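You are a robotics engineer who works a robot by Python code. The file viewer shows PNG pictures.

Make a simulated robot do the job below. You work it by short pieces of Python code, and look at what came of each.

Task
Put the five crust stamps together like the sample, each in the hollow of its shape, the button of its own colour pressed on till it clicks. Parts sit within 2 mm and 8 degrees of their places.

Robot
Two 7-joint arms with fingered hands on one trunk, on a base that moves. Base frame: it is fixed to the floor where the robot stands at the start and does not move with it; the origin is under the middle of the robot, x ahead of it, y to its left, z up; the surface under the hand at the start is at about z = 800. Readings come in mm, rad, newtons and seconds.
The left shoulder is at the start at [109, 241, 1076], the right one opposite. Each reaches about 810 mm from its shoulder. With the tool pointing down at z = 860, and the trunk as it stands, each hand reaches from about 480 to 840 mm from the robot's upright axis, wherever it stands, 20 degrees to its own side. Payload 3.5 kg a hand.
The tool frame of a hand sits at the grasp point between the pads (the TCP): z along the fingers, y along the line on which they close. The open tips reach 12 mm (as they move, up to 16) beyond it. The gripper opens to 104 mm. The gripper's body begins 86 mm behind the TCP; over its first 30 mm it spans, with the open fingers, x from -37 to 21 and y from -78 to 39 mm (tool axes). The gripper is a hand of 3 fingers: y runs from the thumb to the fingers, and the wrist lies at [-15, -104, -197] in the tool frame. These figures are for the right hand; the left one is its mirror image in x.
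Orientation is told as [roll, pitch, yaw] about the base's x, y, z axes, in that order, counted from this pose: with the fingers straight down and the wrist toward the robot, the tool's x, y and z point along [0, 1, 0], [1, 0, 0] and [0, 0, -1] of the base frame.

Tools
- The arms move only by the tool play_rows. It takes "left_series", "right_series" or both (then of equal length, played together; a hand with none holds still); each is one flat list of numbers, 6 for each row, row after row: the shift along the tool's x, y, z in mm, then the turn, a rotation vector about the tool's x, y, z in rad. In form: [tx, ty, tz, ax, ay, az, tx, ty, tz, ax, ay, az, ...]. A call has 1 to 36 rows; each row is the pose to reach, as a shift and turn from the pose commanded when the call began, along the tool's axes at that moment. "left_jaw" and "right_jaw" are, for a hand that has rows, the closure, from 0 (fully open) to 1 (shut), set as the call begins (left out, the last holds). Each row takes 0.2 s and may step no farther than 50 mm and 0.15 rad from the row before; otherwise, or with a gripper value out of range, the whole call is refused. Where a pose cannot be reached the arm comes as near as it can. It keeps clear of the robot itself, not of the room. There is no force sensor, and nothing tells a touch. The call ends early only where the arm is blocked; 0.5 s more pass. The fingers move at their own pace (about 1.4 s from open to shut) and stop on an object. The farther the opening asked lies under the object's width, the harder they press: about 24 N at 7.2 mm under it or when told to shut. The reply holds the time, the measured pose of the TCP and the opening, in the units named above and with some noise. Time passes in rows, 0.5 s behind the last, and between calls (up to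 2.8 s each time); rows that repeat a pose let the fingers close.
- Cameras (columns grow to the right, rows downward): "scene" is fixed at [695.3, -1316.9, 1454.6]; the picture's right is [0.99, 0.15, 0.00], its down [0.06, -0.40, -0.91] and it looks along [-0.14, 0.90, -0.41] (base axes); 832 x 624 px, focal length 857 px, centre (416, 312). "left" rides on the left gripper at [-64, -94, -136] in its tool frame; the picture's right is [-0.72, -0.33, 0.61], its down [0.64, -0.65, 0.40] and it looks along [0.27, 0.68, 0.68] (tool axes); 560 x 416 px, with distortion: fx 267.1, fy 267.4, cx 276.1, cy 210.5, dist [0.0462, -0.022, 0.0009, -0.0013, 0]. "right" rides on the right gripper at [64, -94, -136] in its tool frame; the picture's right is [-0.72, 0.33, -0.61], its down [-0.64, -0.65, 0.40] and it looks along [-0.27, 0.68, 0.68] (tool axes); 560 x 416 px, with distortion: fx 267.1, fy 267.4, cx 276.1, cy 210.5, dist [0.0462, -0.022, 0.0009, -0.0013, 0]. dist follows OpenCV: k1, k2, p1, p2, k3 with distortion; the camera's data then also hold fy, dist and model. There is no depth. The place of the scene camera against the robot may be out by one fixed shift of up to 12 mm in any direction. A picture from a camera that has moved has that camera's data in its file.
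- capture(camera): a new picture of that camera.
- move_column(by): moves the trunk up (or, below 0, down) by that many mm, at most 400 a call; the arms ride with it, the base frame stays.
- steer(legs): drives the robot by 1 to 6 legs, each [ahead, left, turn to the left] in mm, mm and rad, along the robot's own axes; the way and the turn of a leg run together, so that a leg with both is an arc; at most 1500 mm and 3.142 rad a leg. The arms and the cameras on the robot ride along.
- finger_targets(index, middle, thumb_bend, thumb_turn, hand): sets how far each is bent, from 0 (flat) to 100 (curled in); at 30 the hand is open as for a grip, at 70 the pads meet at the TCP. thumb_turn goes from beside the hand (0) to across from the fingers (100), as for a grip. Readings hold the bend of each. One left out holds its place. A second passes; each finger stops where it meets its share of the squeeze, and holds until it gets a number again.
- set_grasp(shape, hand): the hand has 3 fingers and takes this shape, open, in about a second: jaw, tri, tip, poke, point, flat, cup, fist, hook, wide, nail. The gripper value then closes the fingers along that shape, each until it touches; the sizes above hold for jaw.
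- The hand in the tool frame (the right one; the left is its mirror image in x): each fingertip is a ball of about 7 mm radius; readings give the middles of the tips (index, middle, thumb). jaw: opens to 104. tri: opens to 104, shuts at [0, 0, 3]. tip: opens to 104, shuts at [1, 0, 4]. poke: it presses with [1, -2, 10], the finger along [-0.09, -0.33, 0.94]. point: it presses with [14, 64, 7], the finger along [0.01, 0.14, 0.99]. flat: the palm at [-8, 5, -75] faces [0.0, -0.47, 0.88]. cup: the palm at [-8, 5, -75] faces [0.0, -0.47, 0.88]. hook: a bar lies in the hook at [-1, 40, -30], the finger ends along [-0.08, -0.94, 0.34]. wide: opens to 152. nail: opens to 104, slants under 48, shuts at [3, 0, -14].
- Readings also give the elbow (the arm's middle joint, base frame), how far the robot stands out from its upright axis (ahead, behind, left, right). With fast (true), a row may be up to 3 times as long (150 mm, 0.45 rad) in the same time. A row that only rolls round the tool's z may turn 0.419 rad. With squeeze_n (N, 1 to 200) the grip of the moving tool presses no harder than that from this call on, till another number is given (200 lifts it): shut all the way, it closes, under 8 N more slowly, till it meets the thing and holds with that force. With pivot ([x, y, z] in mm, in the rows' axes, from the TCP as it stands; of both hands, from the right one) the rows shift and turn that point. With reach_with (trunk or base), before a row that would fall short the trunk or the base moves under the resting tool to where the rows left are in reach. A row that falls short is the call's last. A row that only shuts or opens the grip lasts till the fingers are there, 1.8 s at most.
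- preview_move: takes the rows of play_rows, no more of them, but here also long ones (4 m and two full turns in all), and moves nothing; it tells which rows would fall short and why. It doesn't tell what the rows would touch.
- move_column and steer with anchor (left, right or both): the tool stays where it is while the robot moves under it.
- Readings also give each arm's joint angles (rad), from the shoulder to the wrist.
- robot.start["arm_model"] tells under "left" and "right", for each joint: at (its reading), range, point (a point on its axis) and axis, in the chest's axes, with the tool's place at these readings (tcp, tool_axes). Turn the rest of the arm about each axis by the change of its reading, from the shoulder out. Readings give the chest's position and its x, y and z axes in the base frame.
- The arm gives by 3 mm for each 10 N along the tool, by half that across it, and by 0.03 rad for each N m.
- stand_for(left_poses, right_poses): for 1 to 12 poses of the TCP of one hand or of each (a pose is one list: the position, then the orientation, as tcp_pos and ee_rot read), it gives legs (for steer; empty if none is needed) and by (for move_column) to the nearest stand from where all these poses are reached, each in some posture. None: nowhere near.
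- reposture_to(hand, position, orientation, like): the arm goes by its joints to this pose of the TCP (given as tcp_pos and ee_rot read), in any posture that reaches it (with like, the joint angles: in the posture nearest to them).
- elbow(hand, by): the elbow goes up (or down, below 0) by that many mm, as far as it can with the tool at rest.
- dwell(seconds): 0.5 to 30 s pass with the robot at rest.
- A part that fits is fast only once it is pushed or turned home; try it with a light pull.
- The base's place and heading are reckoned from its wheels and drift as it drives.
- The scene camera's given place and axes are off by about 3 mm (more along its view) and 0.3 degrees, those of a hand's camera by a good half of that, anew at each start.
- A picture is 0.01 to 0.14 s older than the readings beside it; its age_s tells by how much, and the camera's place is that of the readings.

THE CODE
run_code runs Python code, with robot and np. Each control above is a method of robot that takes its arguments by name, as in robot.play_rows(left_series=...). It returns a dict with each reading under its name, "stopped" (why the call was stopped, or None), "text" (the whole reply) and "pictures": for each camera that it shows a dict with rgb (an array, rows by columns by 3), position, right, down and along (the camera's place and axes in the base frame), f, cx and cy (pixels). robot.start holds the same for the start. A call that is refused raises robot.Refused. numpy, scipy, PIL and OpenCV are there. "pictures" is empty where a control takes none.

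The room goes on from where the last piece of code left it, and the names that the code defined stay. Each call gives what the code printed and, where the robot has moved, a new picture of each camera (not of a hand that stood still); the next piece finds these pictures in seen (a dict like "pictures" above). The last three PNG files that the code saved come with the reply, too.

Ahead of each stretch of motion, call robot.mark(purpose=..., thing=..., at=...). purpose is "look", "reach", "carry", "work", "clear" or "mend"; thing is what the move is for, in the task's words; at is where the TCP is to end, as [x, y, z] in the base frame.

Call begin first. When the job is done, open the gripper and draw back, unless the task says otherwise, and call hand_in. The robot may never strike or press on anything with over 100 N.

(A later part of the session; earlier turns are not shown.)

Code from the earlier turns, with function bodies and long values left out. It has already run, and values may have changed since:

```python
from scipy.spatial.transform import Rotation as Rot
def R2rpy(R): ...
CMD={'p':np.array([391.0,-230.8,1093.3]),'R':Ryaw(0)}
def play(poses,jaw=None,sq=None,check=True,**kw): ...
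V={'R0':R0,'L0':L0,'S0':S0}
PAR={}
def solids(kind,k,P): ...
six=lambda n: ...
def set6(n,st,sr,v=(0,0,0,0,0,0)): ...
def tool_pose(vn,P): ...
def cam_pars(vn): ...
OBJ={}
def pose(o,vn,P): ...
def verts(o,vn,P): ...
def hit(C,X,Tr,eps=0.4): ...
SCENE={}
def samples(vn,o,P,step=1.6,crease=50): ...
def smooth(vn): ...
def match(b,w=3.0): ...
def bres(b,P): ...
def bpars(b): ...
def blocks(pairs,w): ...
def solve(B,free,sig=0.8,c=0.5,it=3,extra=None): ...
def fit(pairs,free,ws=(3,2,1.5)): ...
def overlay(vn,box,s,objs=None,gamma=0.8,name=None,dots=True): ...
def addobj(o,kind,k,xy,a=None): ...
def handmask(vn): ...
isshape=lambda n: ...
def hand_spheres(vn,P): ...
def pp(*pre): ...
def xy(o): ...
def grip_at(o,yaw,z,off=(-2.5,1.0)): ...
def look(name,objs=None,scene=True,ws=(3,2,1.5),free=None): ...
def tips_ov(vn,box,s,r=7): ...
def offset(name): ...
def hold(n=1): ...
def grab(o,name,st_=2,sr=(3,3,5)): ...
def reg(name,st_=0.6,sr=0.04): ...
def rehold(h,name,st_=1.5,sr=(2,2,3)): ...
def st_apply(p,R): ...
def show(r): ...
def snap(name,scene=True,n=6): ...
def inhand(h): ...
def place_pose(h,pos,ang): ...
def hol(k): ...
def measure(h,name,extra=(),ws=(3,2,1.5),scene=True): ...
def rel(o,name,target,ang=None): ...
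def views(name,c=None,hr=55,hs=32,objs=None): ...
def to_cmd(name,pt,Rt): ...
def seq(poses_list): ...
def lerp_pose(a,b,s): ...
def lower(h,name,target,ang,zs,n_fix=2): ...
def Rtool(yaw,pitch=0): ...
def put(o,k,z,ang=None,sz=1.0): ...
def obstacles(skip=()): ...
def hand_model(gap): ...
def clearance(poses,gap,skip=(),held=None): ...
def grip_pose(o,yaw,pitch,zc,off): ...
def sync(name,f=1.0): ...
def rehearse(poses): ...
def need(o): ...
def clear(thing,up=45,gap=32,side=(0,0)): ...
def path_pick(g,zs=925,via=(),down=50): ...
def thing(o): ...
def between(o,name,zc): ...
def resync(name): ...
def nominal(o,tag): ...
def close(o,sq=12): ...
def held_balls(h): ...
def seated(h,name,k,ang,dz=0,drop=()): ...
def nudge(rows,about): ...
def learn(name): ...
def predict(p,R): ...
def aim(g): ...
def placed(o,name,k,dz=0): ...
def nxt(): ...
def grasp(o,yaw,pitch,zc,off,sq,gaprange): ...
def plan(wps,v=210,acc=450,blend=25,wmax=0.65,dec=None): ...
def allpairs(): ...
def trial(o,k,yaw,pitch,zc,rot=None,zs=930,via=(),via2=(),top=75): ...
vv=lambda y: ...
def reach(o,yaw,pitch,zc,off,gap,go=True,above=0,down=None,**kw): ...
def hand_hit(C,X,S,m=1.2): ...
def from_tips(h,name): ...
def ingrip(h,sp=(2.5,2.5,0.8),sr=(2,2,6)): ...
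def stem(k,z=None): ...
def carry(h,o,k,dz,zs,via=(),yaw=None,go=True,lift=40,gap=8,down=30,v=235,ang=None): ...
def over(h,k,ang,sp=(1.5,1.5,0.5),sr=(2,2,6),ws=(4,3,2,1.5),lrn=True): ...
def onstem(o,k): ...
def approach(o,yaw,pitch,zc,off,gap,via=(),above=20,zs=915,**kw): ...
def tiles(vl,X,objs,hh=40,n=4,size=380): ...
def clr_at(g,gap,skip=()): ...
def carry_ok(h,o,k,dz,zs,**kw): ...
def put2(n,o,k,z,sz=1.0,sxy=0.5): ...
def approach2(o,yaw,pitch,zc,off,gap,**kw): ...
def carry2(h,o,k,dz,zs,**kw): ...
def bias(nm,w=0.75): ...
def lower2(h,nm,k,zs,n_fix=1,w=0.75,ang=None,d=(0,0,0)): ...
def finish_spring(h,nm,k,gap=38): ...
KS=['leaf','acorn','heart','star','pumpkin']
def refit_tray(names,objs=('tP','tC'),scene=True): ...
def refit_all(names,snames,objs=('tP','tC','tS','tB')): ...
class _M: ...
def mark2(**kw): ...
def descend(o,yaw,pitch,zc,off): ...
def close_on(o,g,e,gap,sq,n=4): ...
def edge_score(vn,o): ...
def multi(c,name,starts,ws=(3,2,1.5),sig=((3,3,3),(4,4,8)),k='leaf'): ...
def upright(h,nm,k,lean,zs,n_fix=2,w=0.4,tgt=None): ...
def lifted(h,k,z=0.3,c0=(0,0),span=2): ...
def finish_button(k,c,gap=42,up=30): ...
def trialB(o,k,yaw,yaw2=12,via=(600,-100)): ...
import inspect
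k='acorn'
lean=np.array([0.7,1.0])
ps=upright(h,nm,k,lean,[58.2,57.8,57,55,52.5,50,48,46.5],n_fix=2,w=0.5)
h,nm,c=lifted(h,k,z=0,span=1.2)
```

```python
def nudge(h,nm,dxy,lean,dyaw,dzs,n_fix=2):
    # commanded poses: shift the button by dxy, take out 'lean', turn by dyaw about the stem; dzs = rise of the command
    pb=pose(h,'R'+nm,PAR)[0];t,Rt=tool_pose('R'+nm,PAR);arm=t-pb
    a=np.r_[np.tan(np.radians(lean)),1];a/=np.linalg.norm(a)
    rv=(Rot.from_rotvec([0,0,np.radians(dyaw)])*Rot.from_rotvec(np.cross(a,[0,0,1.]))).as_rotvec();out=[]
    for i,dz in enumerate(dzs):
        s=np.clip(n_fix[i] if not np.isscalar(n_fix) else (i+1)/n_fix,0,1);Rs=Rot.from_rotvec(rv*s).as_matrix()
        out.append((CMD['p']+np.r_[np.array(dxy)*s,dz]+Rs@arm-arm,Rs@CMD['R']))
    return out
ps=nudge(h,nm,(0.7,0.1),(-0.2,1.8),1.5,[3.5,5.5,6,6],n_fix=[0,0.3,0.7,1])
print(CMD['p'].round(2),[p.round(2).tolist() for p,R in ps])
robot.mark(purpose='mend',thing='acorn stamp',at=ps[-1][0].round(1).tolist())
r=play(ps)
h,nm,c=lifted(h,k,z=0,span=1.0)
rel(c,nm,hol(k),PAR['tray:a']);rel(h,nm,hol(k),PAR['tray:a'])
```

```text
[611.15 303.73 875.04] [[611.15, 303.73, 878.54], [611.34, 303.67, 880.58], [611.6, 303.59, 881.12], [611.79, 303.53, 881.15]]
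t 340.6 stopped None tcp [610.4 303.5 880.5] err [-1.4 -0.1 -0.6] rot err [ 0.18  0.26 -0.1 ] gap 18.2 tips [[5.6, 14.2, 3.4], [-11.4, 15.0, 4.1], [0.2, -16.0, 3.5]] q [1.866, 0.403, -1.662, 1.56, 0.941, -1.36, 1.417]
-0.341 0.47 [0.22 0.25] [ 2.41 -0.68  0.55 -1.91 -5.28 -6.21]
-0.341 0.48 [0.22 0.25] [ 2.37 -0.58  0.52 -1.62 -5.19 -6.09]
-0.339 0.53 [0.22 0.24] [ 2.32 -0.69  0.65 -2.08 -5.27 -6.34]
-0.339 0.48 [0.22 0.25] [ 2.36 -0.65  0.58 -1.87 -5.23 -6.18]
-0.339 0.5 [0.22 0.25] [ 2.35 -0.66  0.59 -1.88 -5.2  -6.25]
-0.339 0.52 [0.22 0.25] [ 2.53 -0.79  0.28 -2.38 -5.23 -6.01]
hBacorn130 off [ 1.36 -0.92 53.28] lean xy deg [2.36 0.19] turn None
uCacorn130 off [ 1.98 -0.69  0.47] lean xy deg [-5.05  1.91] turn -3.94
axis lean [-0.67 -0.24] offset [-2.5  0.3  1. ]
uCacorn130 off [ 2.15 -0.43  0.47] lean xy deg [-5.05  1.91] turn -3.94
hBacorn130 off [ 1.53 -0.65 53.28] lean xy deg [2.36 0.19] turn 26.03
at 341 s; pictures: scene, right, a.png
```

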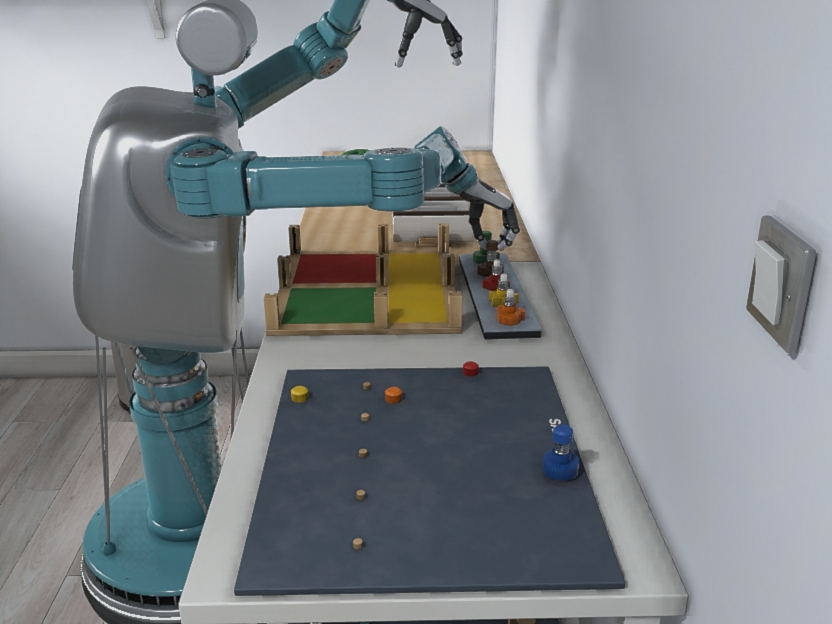

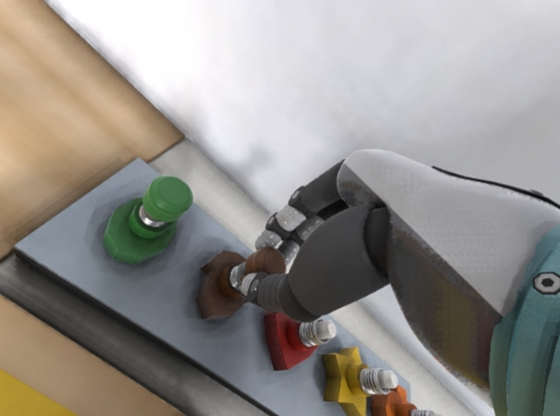

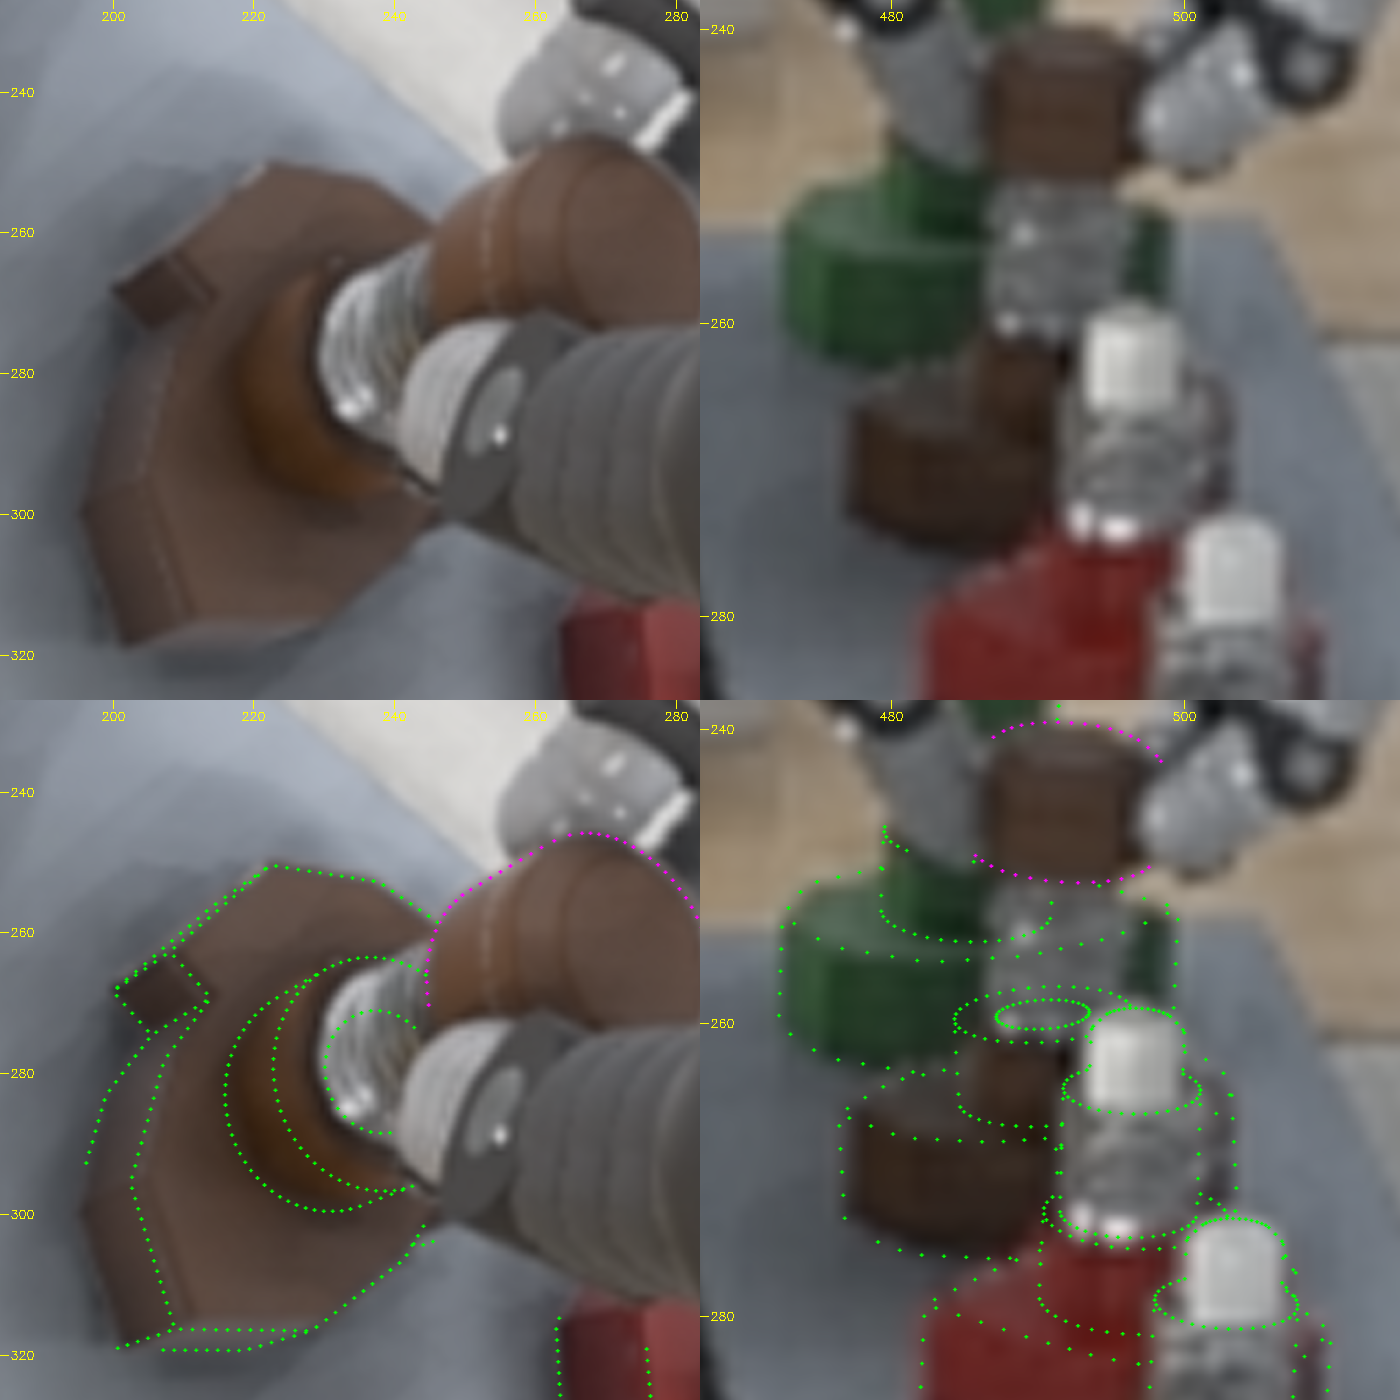

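```python
multi(c,nm,[(dx,dy,0,0,0,a) for dx in (-1,0.5,2) for dy in (-1.5,0,1.5) for a in (-4,-1)],sig=((3,3,0.3),(0.5,0.5,8)),k=k)
rel(c,nm,hol(k),PAR['tray:a'])
views(nm,tool_pose('R'+nm,PAR)[0]+[0,0,-40],hr=50,hs=24)
```

```text
-0.357 0.49 [0.22 0.27] [ 2.34 -0.38  0.06 -0.01  0.   -5.42]
-0.357 0.49 [0.22 0.27] [ 2.33 -0.37  0.06 -0.01  0.   -5.44]
-0.357 0.44 [0.22 0.27] [ 2.34 -0.37  0.06 -0.   -0.   -5.43]
-0.357 0.44 [0.22 0.27] [ 2.33 -0.37  0.06  0.01 -0.   -5.4 ]
-0.356 0.44 [0.22 0.27] [ 2.34 -0.37  0.05 -0.03  0.   -5.39]
-0.356 0.43 [0.22 0.27] [ 2.32 -0.32  0.08 -0.    0.01 -5.22]
uCacorn130 off [ 2.07 -0.14 -0.03] lean xy deg [0.23 0.01] turn -3.25
at 341 s; pictures: a.png
```

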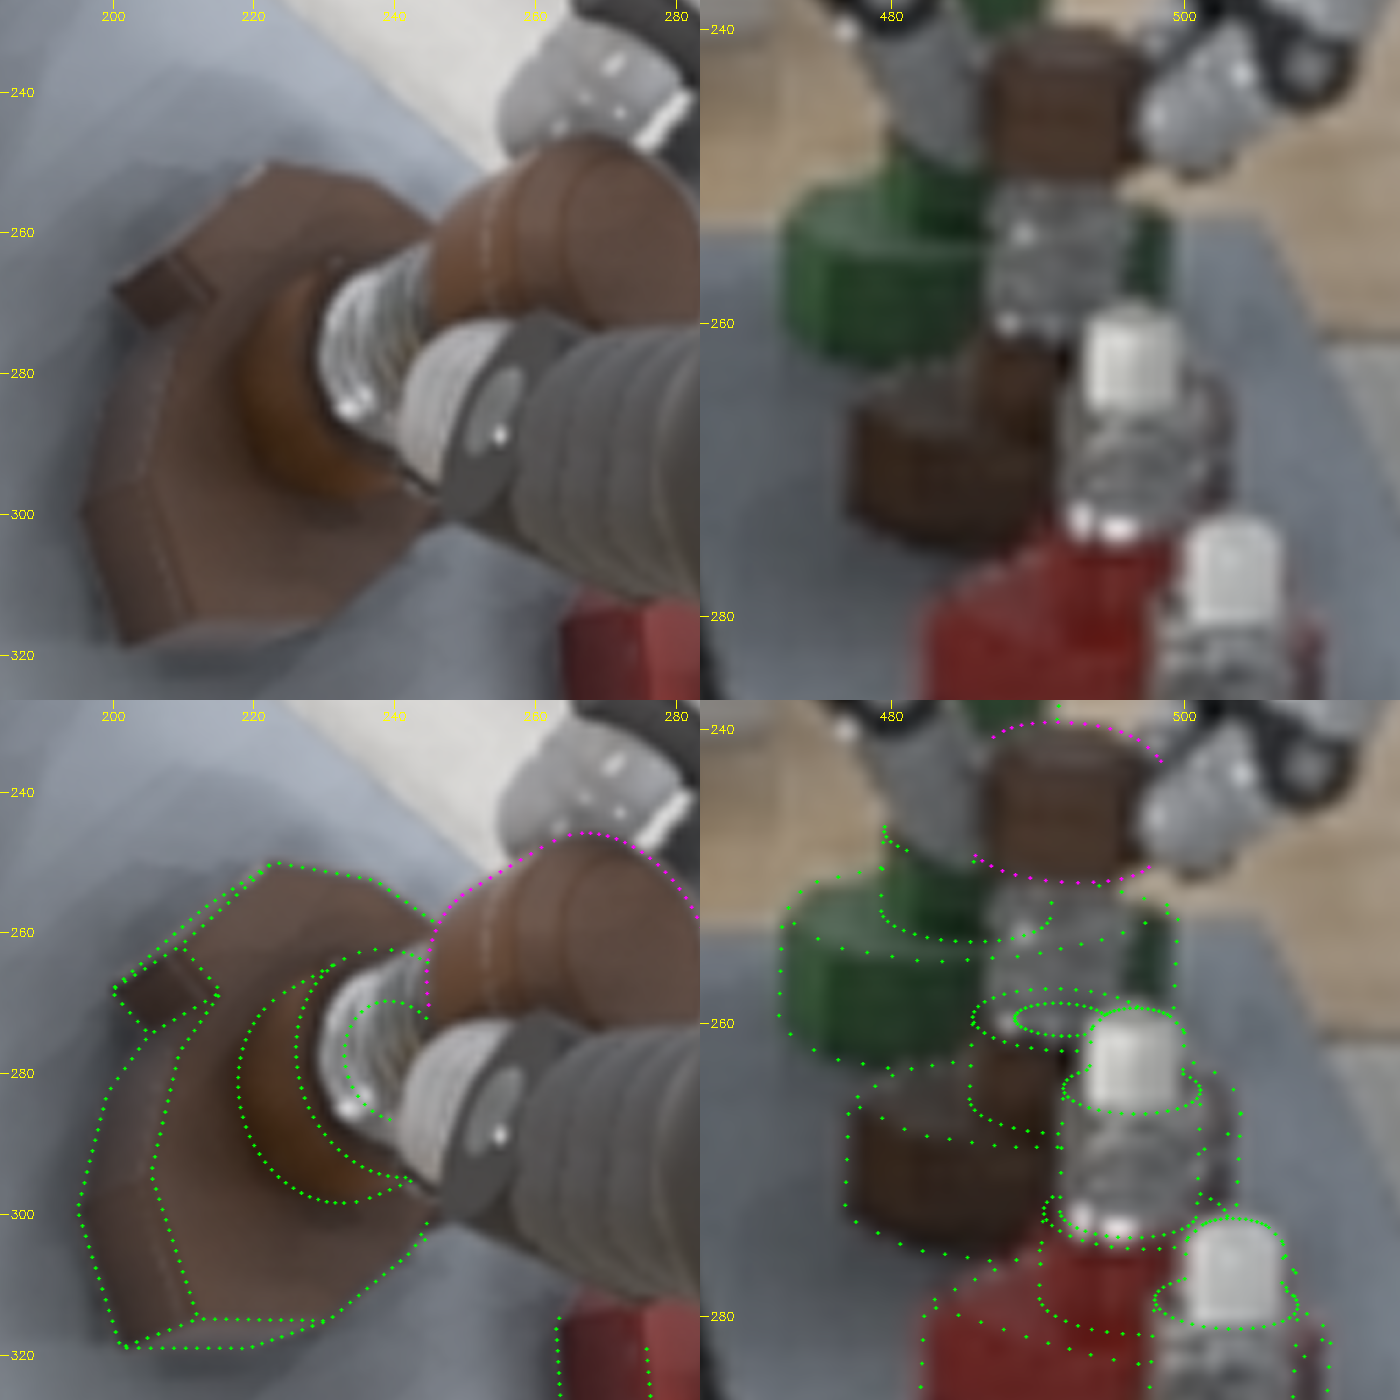

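```python
ps=nudge(h,nm,(-1.1,0.0),(-0.7,-0.2),2.5,[-0.6,-1.4,-1.9],n_fix=[0.5,1,1])
print(CMD['p'].round(2),[p.round(2).tolist() for p,R in ps])
robot.mark(purpose='mend',thing='acorn stamp',at=ps[-1][0].round(1).tolist())
r=play(ps)
def flat(h,k):
    name=nxt();snap(name);reg(name)
    mine=[t+k for t in ('tP','tC','tS')];c='uC'+k+name
    OBJ[c]=OBJ['tC'+k];set6(c+':',(1,1,4),(1.5,1.5,3),[PAR[n] for n in six('tC'+k+':')])
    for cam_ in 'RS': SCENE[cam_+name]=[o for o in SCENE[cam_+name] if o not in mine]
    fit([('R'+name,o) for o in SCENE['R'+name]],lambda n:n.startswith('v'+name+':'),(3,2))
    h=rehold(h,name,(1,1,2),(3,3,0))
    for cam_ in 'RS': SCENE[cam_+name].append(c)
    fit([('R'+name,h),('S'+name,h)],lambda n:n.startswith(h+':'),(4,3,2,1.5))
    multi(c,name,[(dx,dy,0,0,0,a) for dx in (-1.5,0,1.5) for dy in (-1.5,0,1.5) for a in (-3,1)],sig=((3,3,0.3),(0.5,0.5,8)),k=k)
    pb=rel(h,name,hol(k));pc=rel(c,name,hol(k),PAR['tray:a']);print('axis lean',np.degrees((pb-pc)[:2]/(pb-pc)[2]).round(2),'offset',offset(name)[0].round(1))
    views(name,tool_pose('R'+name,PAR)[0]+[0,0,-40],hr=50,hs=24);return h,name,c
h,nm,c=flat(h,k)
```

```text
[611.79 303.53 881.15] [[611.23, 303.55, 880.54], [610.67, 303.58, 879.74], [610.67, 303.58, 879.24]]
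t 341.6 stopped None tcp [608.3 303.1 879. ] err [-2.3 -0.5 -0.2] rot err [ 0.19 -0.13  0.15] gap 18.3 tips [[6.0, 15.1, 2.6], [-11.4, 15.0, 4.1], [0.2, -16.0, 3.5]] q [1.862, 0.414, -1.676, 1.559, 0.955, -1.318, 1.377]
-0.408 0.41 [0.27 0.28] [ 2.    1.1   0.04  0.02  0.   -4.92]
-0.408 0.41 [0.27 0.28] [ 2.    1.1   0.05  0.03  0.01 -4.93]
-0.408 0.41 [0.27 0.28] [ 1.98  1.11  0.05  0.    0.02 -4.93]
-0.405 0.41 [0.27 0.28] [ 1.99  1.11  0.05  0.02  0.02 -4.89]
-0.405 0.39 [0.27 0.28] [ 1.99  1.12  0.04  0.02  0.01 -4.87]
-0.405 0.37 [0.27 0.28] [ 1.97  1.12  0.07  0.04  0.01 -4.73]
hBacorn131 off [8.800e-01 5.000e-02 5.122e+01] lean xy deg [ 2.81 -0.54] turn None
uCacorn131 off [ 1.74  1.34 -0.04] lean xy deg [ 0.23 -0.03] turn -2.76
axis lean [-0.97 -1.45] offset [-2.4  0.9  0.8]
at 342 s; pictures: scene, a.png
```

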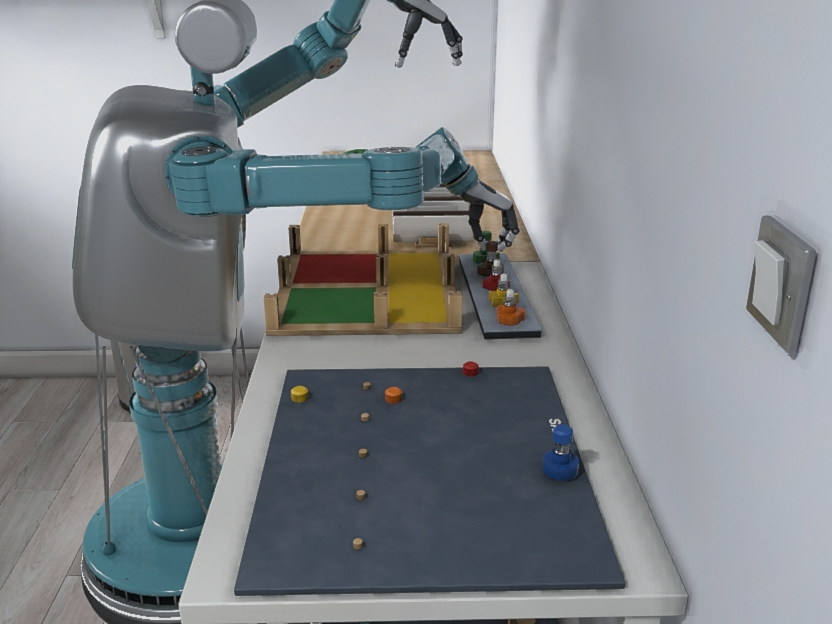

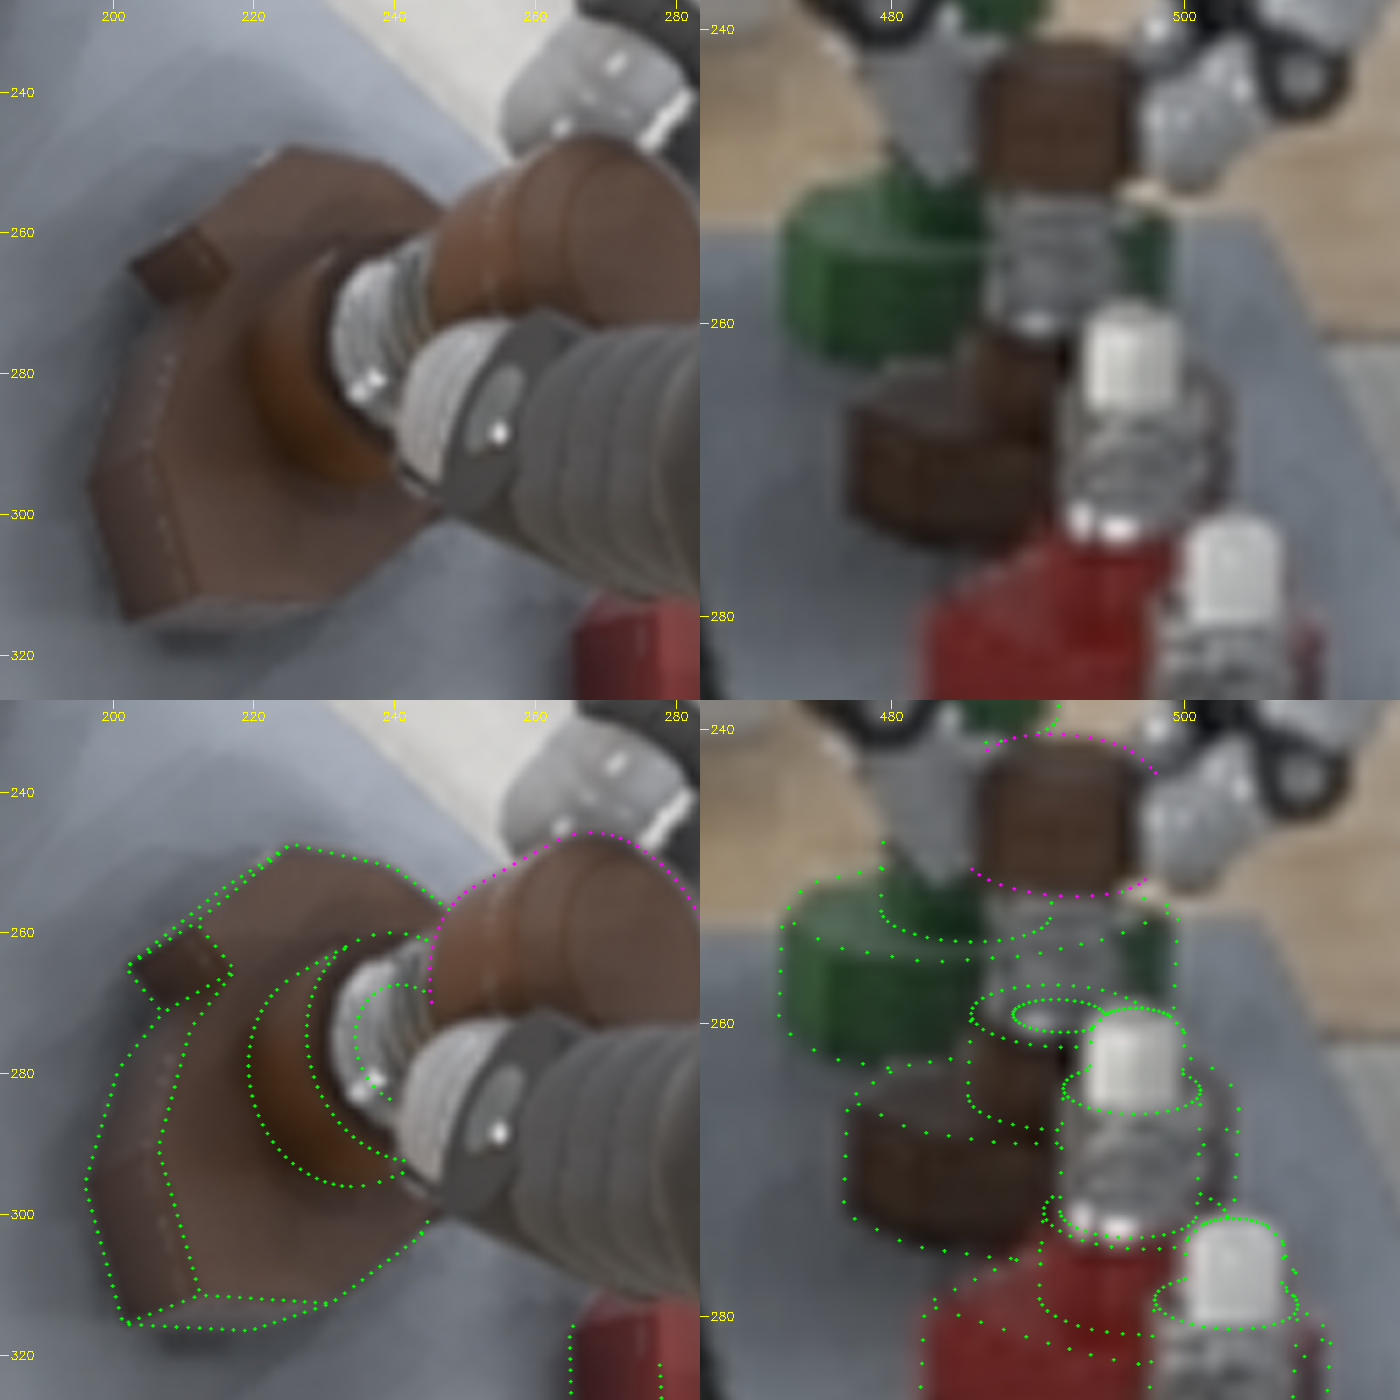

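```python
for n in ('127','128','129','130','131'):
    t,Rt=tool_pose('R'+n,PAR);pc,Rc=pose('uCacorn'+n,None,PAR);pb=pose('hBacorn'+n,'R'+n,PAR)[0]
    a=(pc-pb);a=a/np.linalg.norm(a)*50
    print(n,'tool rpy',np.degrees(R2rpy(Rt)).round(2),'cmd',np.degrees(R2rpy(V['R'+n]['cmd'][1])).round(2),'button in tool',(Rt.T@(pb-t)).round(2),'foot in tool',(Rt.T@(pb+a-t)).round(2),'cutter yaw in tool',round(np.degrees(np.arctan2(*(Rt.T@Rc[:,0])[[1,0]])),2))
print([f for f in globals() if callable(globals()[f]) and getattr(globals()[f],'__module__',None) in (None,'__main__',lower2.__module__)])
print(OBJ['Hacorn'])
```

```text
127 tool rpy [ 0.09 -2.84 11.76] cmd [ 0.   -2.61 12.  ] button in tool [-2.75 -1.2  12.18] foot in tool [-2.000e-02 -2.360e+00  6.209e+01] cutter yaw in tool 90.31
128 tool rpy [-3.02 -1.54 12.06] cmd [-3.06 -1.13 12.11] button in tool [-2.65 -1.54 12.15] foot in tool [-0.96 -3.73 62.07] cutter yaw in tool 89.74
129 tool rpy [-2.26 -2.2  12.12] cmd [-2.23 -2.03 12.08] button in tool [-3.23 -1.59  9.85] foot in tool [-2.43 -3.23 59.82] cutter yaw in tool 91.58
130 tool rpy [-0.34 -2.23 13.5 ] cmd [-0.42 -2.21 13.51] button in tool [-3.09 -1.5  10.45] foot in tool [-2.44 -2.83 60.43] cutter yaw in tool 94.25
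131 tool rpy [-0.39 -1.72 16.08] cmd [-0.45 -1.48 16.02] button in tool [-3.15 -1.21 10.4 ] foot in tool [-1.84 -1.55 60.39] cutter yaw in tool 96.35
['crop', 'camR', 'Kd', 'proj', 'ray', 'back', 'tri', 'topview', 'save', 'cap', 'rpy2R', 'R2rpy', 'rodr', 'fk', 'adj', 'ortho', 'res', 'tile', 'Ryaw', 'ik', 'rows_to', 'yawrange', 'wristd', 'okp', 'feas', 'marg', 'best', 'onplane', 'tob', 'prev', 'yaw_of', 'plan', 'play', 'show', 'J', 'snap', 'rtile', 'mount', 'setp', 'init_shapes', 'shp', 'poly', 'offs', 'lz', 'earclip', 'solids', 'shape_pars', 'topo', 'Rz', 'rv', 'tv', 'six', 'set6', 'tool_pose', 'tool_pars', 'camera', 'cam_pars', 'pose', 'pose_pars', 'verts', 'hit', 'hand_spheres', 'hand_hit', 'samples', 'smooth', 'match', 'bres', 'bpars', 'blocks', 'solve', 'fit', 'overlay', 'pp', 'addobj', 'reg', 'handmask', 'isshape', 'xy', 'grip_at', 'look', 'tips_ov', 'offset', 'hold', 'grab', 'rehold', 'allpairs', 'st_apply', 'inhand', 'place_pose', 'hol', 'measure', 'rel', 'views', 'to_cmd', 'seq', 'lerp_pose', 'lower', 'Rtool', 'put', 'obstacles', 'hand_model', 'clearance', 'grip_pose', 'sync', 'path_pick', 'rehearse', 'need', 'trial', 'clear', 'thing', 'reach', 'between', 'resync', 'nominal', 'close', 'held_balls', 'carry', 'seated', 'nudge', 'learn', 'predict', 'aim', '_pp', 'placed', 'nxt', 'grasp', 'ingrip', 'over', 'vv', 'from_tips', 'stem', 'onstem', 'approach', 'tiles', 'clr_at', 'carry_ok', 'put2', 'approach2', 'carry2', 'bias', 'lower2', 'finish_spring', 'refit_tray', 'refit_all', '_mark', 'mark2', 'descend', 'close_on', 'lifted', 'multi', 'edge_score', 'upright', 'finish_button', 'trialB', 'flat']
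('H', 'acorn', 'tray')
at 342 s; pictures: none, as the robot has not moved
```

```python
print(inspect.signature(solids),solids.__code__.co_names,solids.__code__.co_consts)
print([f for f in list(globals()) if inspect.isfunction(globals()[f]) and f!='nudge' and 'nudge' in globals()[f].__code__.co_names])
np.set_printoptions(suppress=True,linewidth=160)
for t in 'HPC':
    try:
        s=solids(t,'acorn',PAR)
    except Exception as ex:
        s=solids((t,'acorn'),PAR)
    print(t,len(s))
    for q in s:
        print(str(q)[:900] if not isinstance(q,np.ndarray) else q.round(1).tolist())
```

```text
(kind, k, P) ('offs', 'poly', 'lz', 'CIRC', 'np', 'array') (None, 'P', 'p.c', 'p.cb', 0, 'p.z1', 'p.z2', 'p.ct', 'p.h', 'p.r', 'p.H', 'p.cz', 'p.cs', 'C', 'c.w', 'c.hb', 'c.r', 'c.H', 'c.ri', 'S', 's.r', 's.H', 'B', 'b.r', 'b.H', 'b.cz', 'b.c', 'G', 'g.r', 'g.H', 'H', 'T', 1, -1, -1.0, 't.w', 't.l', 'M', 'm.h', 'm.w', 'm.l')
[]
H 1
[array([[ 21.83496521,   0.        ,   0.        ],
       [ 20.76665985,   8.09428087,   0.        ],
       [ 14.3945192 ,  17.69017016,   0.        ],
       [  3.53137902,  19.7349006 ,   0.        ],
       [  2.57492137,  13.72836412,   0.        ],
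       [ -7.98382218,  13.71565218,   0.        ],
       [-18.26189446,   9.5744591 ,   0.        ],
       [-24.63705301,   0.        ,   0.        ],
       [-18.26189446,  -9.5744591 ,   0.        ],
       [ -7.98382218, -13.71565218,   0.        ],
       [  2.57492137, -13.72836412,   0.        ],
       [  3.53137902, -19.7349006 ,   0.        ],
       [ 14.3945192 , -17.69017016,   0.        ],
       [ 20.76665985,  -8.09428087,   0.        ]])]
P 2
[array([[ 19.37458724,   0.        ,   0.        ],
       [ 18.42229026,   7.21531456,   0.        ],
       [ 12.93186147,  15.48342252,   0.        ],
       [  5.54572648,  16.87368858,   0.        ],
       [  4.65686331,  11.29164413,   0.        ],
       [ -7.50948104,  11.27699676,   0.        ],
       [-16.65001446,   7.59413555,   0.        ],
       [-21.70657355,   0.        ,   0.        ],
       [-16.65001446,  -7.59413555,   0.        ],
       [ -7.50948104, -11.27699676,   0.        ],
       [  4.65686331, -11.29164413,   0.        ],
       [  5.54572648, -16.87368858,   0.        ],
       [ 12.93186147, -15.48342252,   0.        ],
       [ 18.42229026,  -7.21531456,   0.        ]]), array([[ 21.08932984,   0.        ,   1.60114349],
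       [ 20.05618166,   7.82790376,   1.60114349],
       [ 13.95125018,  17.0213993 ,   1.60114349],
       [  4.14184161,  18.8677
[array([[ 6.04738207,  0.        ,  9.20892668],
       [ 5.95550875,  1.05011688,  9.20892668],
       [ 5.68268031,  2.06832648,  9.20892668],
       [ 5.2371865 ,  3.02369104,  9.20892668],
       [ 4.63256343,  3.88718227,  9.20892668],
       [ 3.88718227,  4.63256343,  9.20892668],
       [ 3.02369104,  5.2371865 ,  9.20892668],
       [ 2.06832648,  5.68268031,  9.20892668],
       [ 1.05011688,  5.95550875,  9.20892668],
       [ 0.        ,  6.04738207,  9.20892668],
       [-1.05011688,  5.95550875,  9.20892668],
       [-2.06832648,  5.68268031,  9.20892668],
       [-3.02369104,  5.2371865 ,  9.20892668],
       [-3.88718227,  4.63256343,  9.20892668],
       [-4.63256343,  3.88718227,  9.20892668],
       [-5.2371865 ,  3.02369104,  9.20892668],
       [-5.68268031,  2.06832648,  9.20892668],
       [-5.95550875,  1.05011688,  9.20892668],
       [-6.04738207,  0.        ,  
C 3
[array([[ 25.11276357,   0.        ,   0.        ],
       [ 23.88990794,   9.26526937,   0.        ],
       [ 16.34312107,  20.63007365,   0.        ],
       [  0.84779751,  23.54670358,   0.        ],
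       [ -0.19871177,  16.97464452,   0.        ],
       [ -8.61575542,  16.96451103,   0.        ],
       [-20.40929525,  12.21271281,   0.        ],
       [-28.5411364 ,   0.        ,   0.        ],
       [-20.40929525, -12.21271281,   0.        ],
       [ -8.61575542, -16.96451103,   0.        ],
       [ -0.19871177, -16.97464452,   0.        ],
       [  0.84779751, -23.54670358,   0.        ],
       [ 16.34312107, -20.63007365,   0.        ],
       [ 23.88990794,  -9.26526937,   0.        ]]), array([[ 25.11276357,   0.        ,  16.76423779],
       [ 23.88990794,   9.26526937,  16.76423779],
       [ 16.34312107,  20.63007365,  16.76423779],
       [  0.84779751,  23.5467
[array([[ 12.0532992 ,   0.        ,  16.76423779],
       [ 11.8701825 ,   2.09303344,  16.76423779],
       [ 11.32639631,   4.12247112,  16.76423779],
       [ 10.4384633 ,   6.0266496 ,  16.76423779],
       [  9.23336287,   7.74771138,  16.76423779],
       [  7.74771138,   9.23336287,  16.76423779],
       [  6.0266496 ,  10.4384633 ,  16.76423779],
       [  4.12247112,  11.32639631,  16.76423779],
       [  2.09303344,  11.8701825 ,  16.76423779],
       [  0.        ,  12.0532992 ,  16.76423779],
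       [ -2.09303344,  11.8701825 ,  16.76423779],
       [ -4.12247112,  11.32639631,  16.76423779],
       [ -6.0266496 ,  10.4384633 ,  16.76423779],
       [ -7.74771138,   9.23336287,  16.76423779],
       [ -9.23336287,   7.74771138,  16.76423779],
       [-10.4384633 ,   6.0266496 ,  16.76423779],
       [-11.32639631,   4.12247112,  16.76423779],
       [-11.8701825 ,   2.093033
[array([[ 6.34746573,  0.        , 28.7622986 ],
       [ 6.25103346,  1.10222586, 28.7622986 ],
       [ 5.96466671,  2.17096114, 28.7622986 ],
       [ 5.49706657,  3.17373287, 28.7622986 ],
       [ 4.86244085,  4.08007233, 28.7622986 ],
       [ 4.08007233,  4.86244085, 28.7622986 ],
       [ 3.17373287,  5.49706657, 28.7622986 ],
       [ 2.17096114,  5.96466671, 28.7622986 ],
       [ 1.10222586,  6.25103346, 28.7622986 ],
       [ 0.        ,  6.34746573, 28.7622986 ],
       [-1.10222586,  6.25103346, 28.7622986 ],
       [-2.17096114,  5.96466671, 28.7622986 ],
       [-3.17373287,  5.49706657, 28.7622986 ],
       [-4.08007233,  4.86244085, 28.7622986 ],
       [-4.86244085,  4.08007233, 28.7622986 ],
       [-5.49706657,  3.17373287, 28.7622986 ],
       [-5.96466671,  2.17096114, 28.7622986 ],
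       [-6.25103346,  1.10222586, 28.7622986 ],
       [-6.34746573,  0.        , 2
at 342 s; pictures: none, as the robot has not moved
```

```python
ps=nudge(h,nm,(-0.6,-0.3),(-0.7,-1.6),0.0,[0.4,0.3,-0.3,-1.5,-3,-4.6,-5.8],n_fix=[0.5,1,1,1,1,1,1])
print(CMD['p'].round(2),[p.round(2).tolist() for p,R in ps])
robot.mark(purpose='mend',thing='acorn stamp',at=ps[-1][0].round(1).tolist())
r=play(ps)
h,nm,c=flat(h,k)
```

```text
[610.67 303.58 879.24] [[610.44, 303.58, 879.59], [610.2, 303.57, 879.44], [610.2, 303.57, 878.84], [610.2, 303.57, 877.64], [610.2, 303.57, 876.14], [610.2, 303.57, 874.54], [610.2, 303.57, 873.34]]
t 343.5 stopped None tcp [607.7 305.1 878.7] err [-2.5  1.5  5.4] rot err [ 0.19 -0.03 -0.11] gap 18.2 tips [[6.0, 13.7, 3.9], [-10.6, 16.2, 3.4], [0.2, -16.0, 3.5]] q [1.864, 0.387, -1.674, 1.522, 0.977, -1.335, 1.347]
-0.404 0.28 [0.26 0.3 ] [-0.08  0.14  0.03 -0.07 -0.03 -4.24]
-0.404 0.27 [0.26 0.3 ] [-0.09  0.13  0.03 -0.07 -0.02 -4.26]
-0.404 0.27 [0.26 0.3 ] [-0.07  0.13  0.02 -0.07 -0.03 -4.25]
-0.404 0.27 [0.26 0.3 ] [-0.08  0.13  0.03 -0.08 -0.02 -4.27]
-0.404 0.28 [0.26 0.3 ] [-0.09  0.13  0.04 -0.08 -0.01 -4.3 ]
-0.403 0.28 [0.26 0.3 ] [-0.08  0.13  0.03 -0.08 -0.02 -4.31]
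hBacorn132 off [-0.01  0.82 51.47] lean xy deg [3.52 2.06] turn None
uCacorn132 off [-0.34  0.38 -0.05] lean xy deg [0.2  0.07] turn -2.08
axis lean [0.37 0.49] offset [-2.7  2.2  5.5]
at 344 s; pictures: scene, a.png
```

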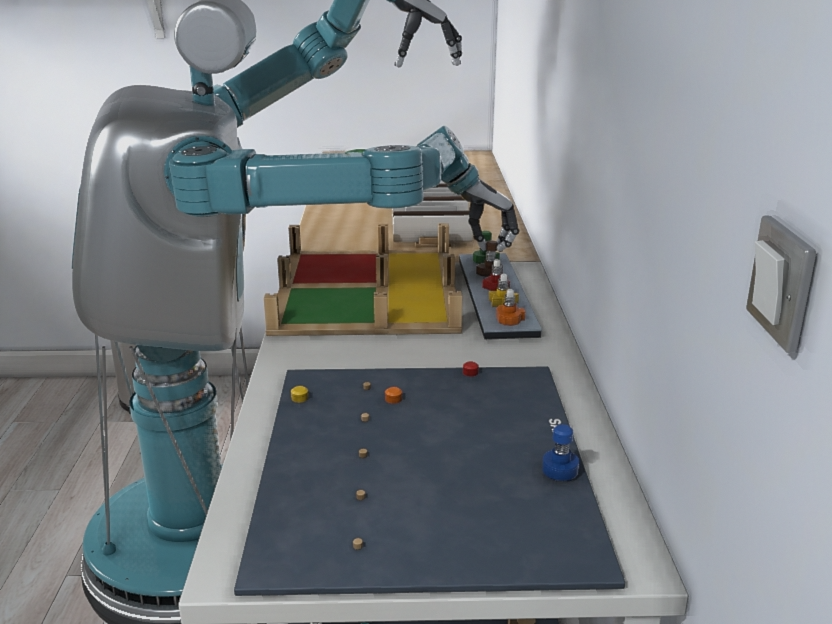

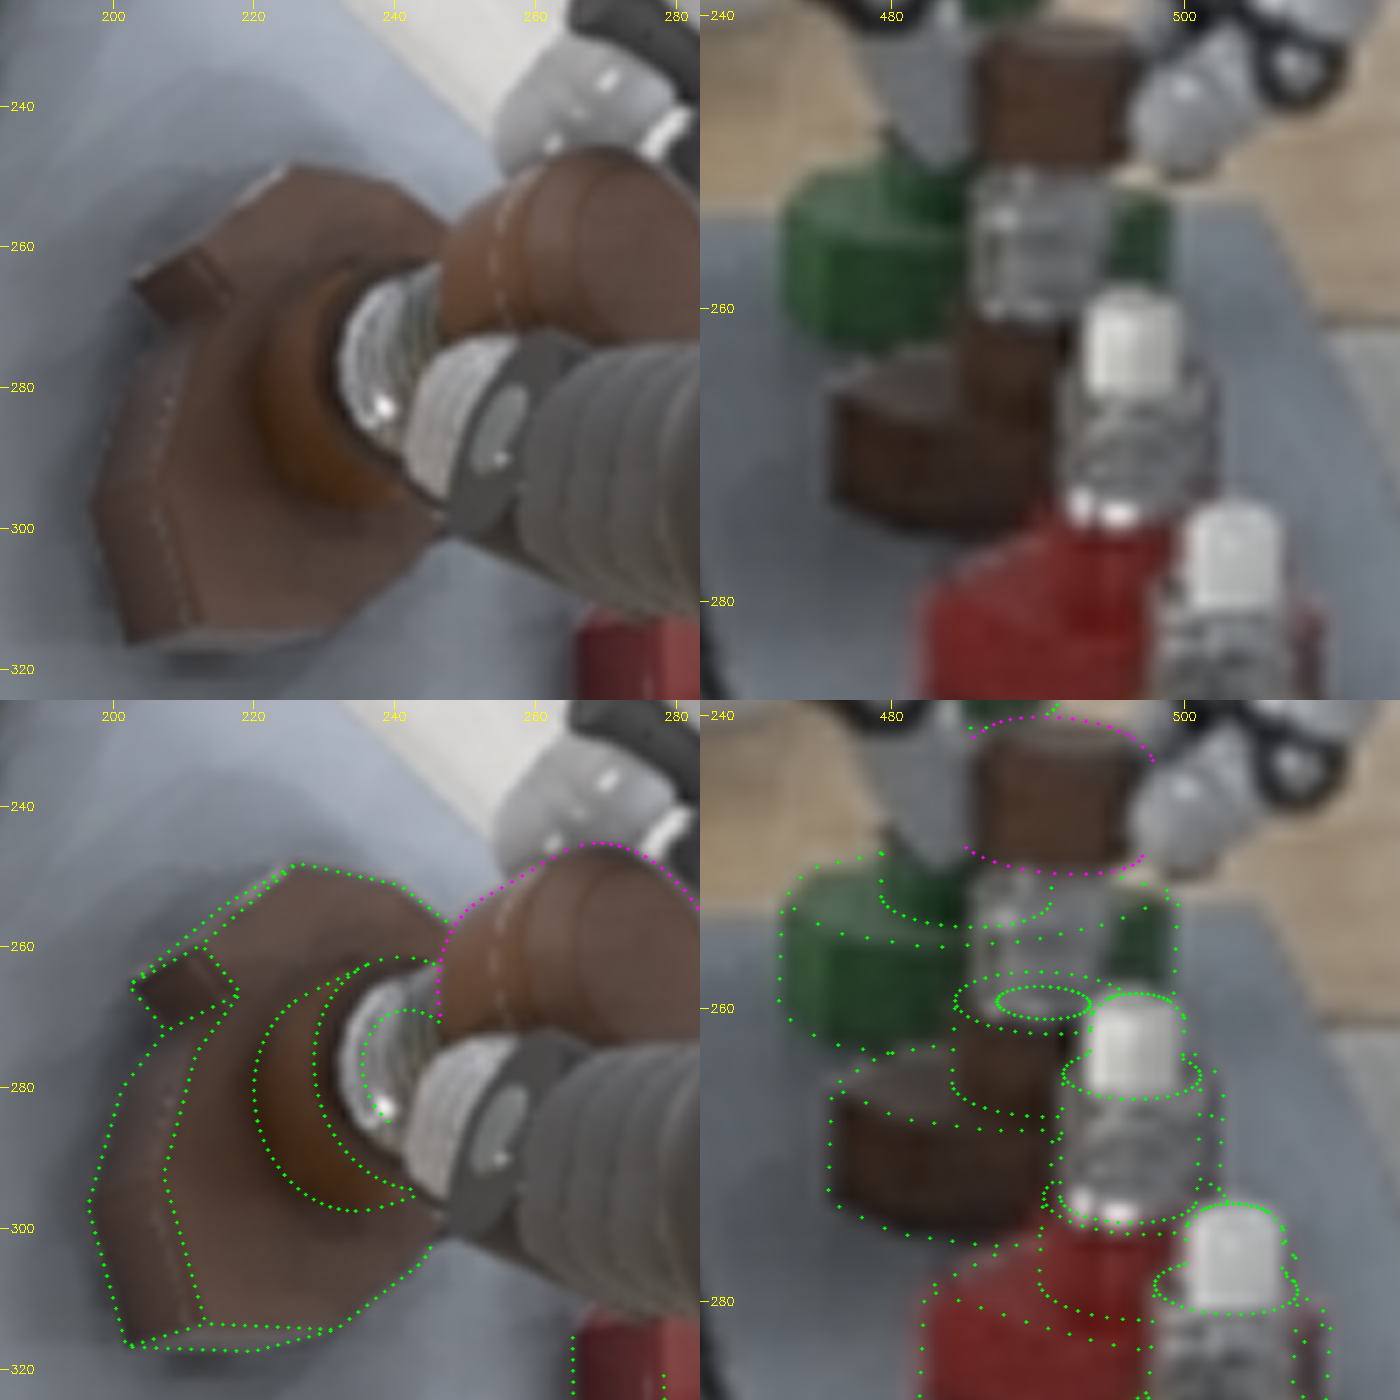

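```python
ps=nudge(h,nm,(0.1,-0.2),(0.0,0.3),4.0,[1.8,2.0,2.0,1.8,1.0,0.0],n_fix=[0.1,0.35,0.6,0.85,1,1])
print(CMD['p'].round(2),[p.round(2).tolist() for p,R in ps])
robot.mark(purpose='mend',thing='acorn stamp',at=ps[-1][0].round(1).tolist())
r=play(ps)
h,nm,c=flat(h,k)
```

```text
[610.2  303.57 873.34] [[610.18, 303.55, 875.14], [610.14, 303.49, 875.35], [610.1, 303.42, 875.35], [610.06, 303.36, 875.16], [610.03, 303.32, 874.36], [610.03, 303.32, 873.36]]
t 345.2 stopped None tcp [608.4 303.9 877.2] err [-1.6  0.5  3.9] rot err [ 0.37 -0.17 -0.32] gap 18.6 tips [[6.3, 14.0, 3.5], [-10.7, 15.0, 3.0], [0.2, -16.0, 3.5]] q [1.859, 0.415, -1.669, 1.543, 0.977, -1.292, 1.292]
-0.389 0.39 [0.24 0.29] [-0.14  0.06  0.03  0.01  0.06 -3.47]
-0.389 0.36 [0.24 0.29] [-0.13  0.07  0.02  0.02  0.05 -3.49]
-0.388 0.41 [0.24 0.29] [-0.12  0.06  0.02  0.01  0.07 -3.5 ]
-0.388 0.39 [0.24 0.29] [-0.12  0.07  0.02  0.01  0.07 -3.52]
-0.388 0.39 [0.24 0.29] [-0.11  0.06  0.02  0.01  0.06 -3.49]
-0.388 0.4 [0.24 0.29] [-0.12  0.06  0.02  0.01  0.07 -3.47]
hBacorn133 off [ 0.52  0.18 51.39] lean xy deg [3.89 1.76] turn None
uCacorn133 off [-0.4   0.3  -0.05] lean xy deg [ 0.28 -0.01] turn -1.3
axis lean [ 1.02 -0.14] offset [-2.4  1.6  5.5]
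at 345 s; pictures: scene, right, a.png
```

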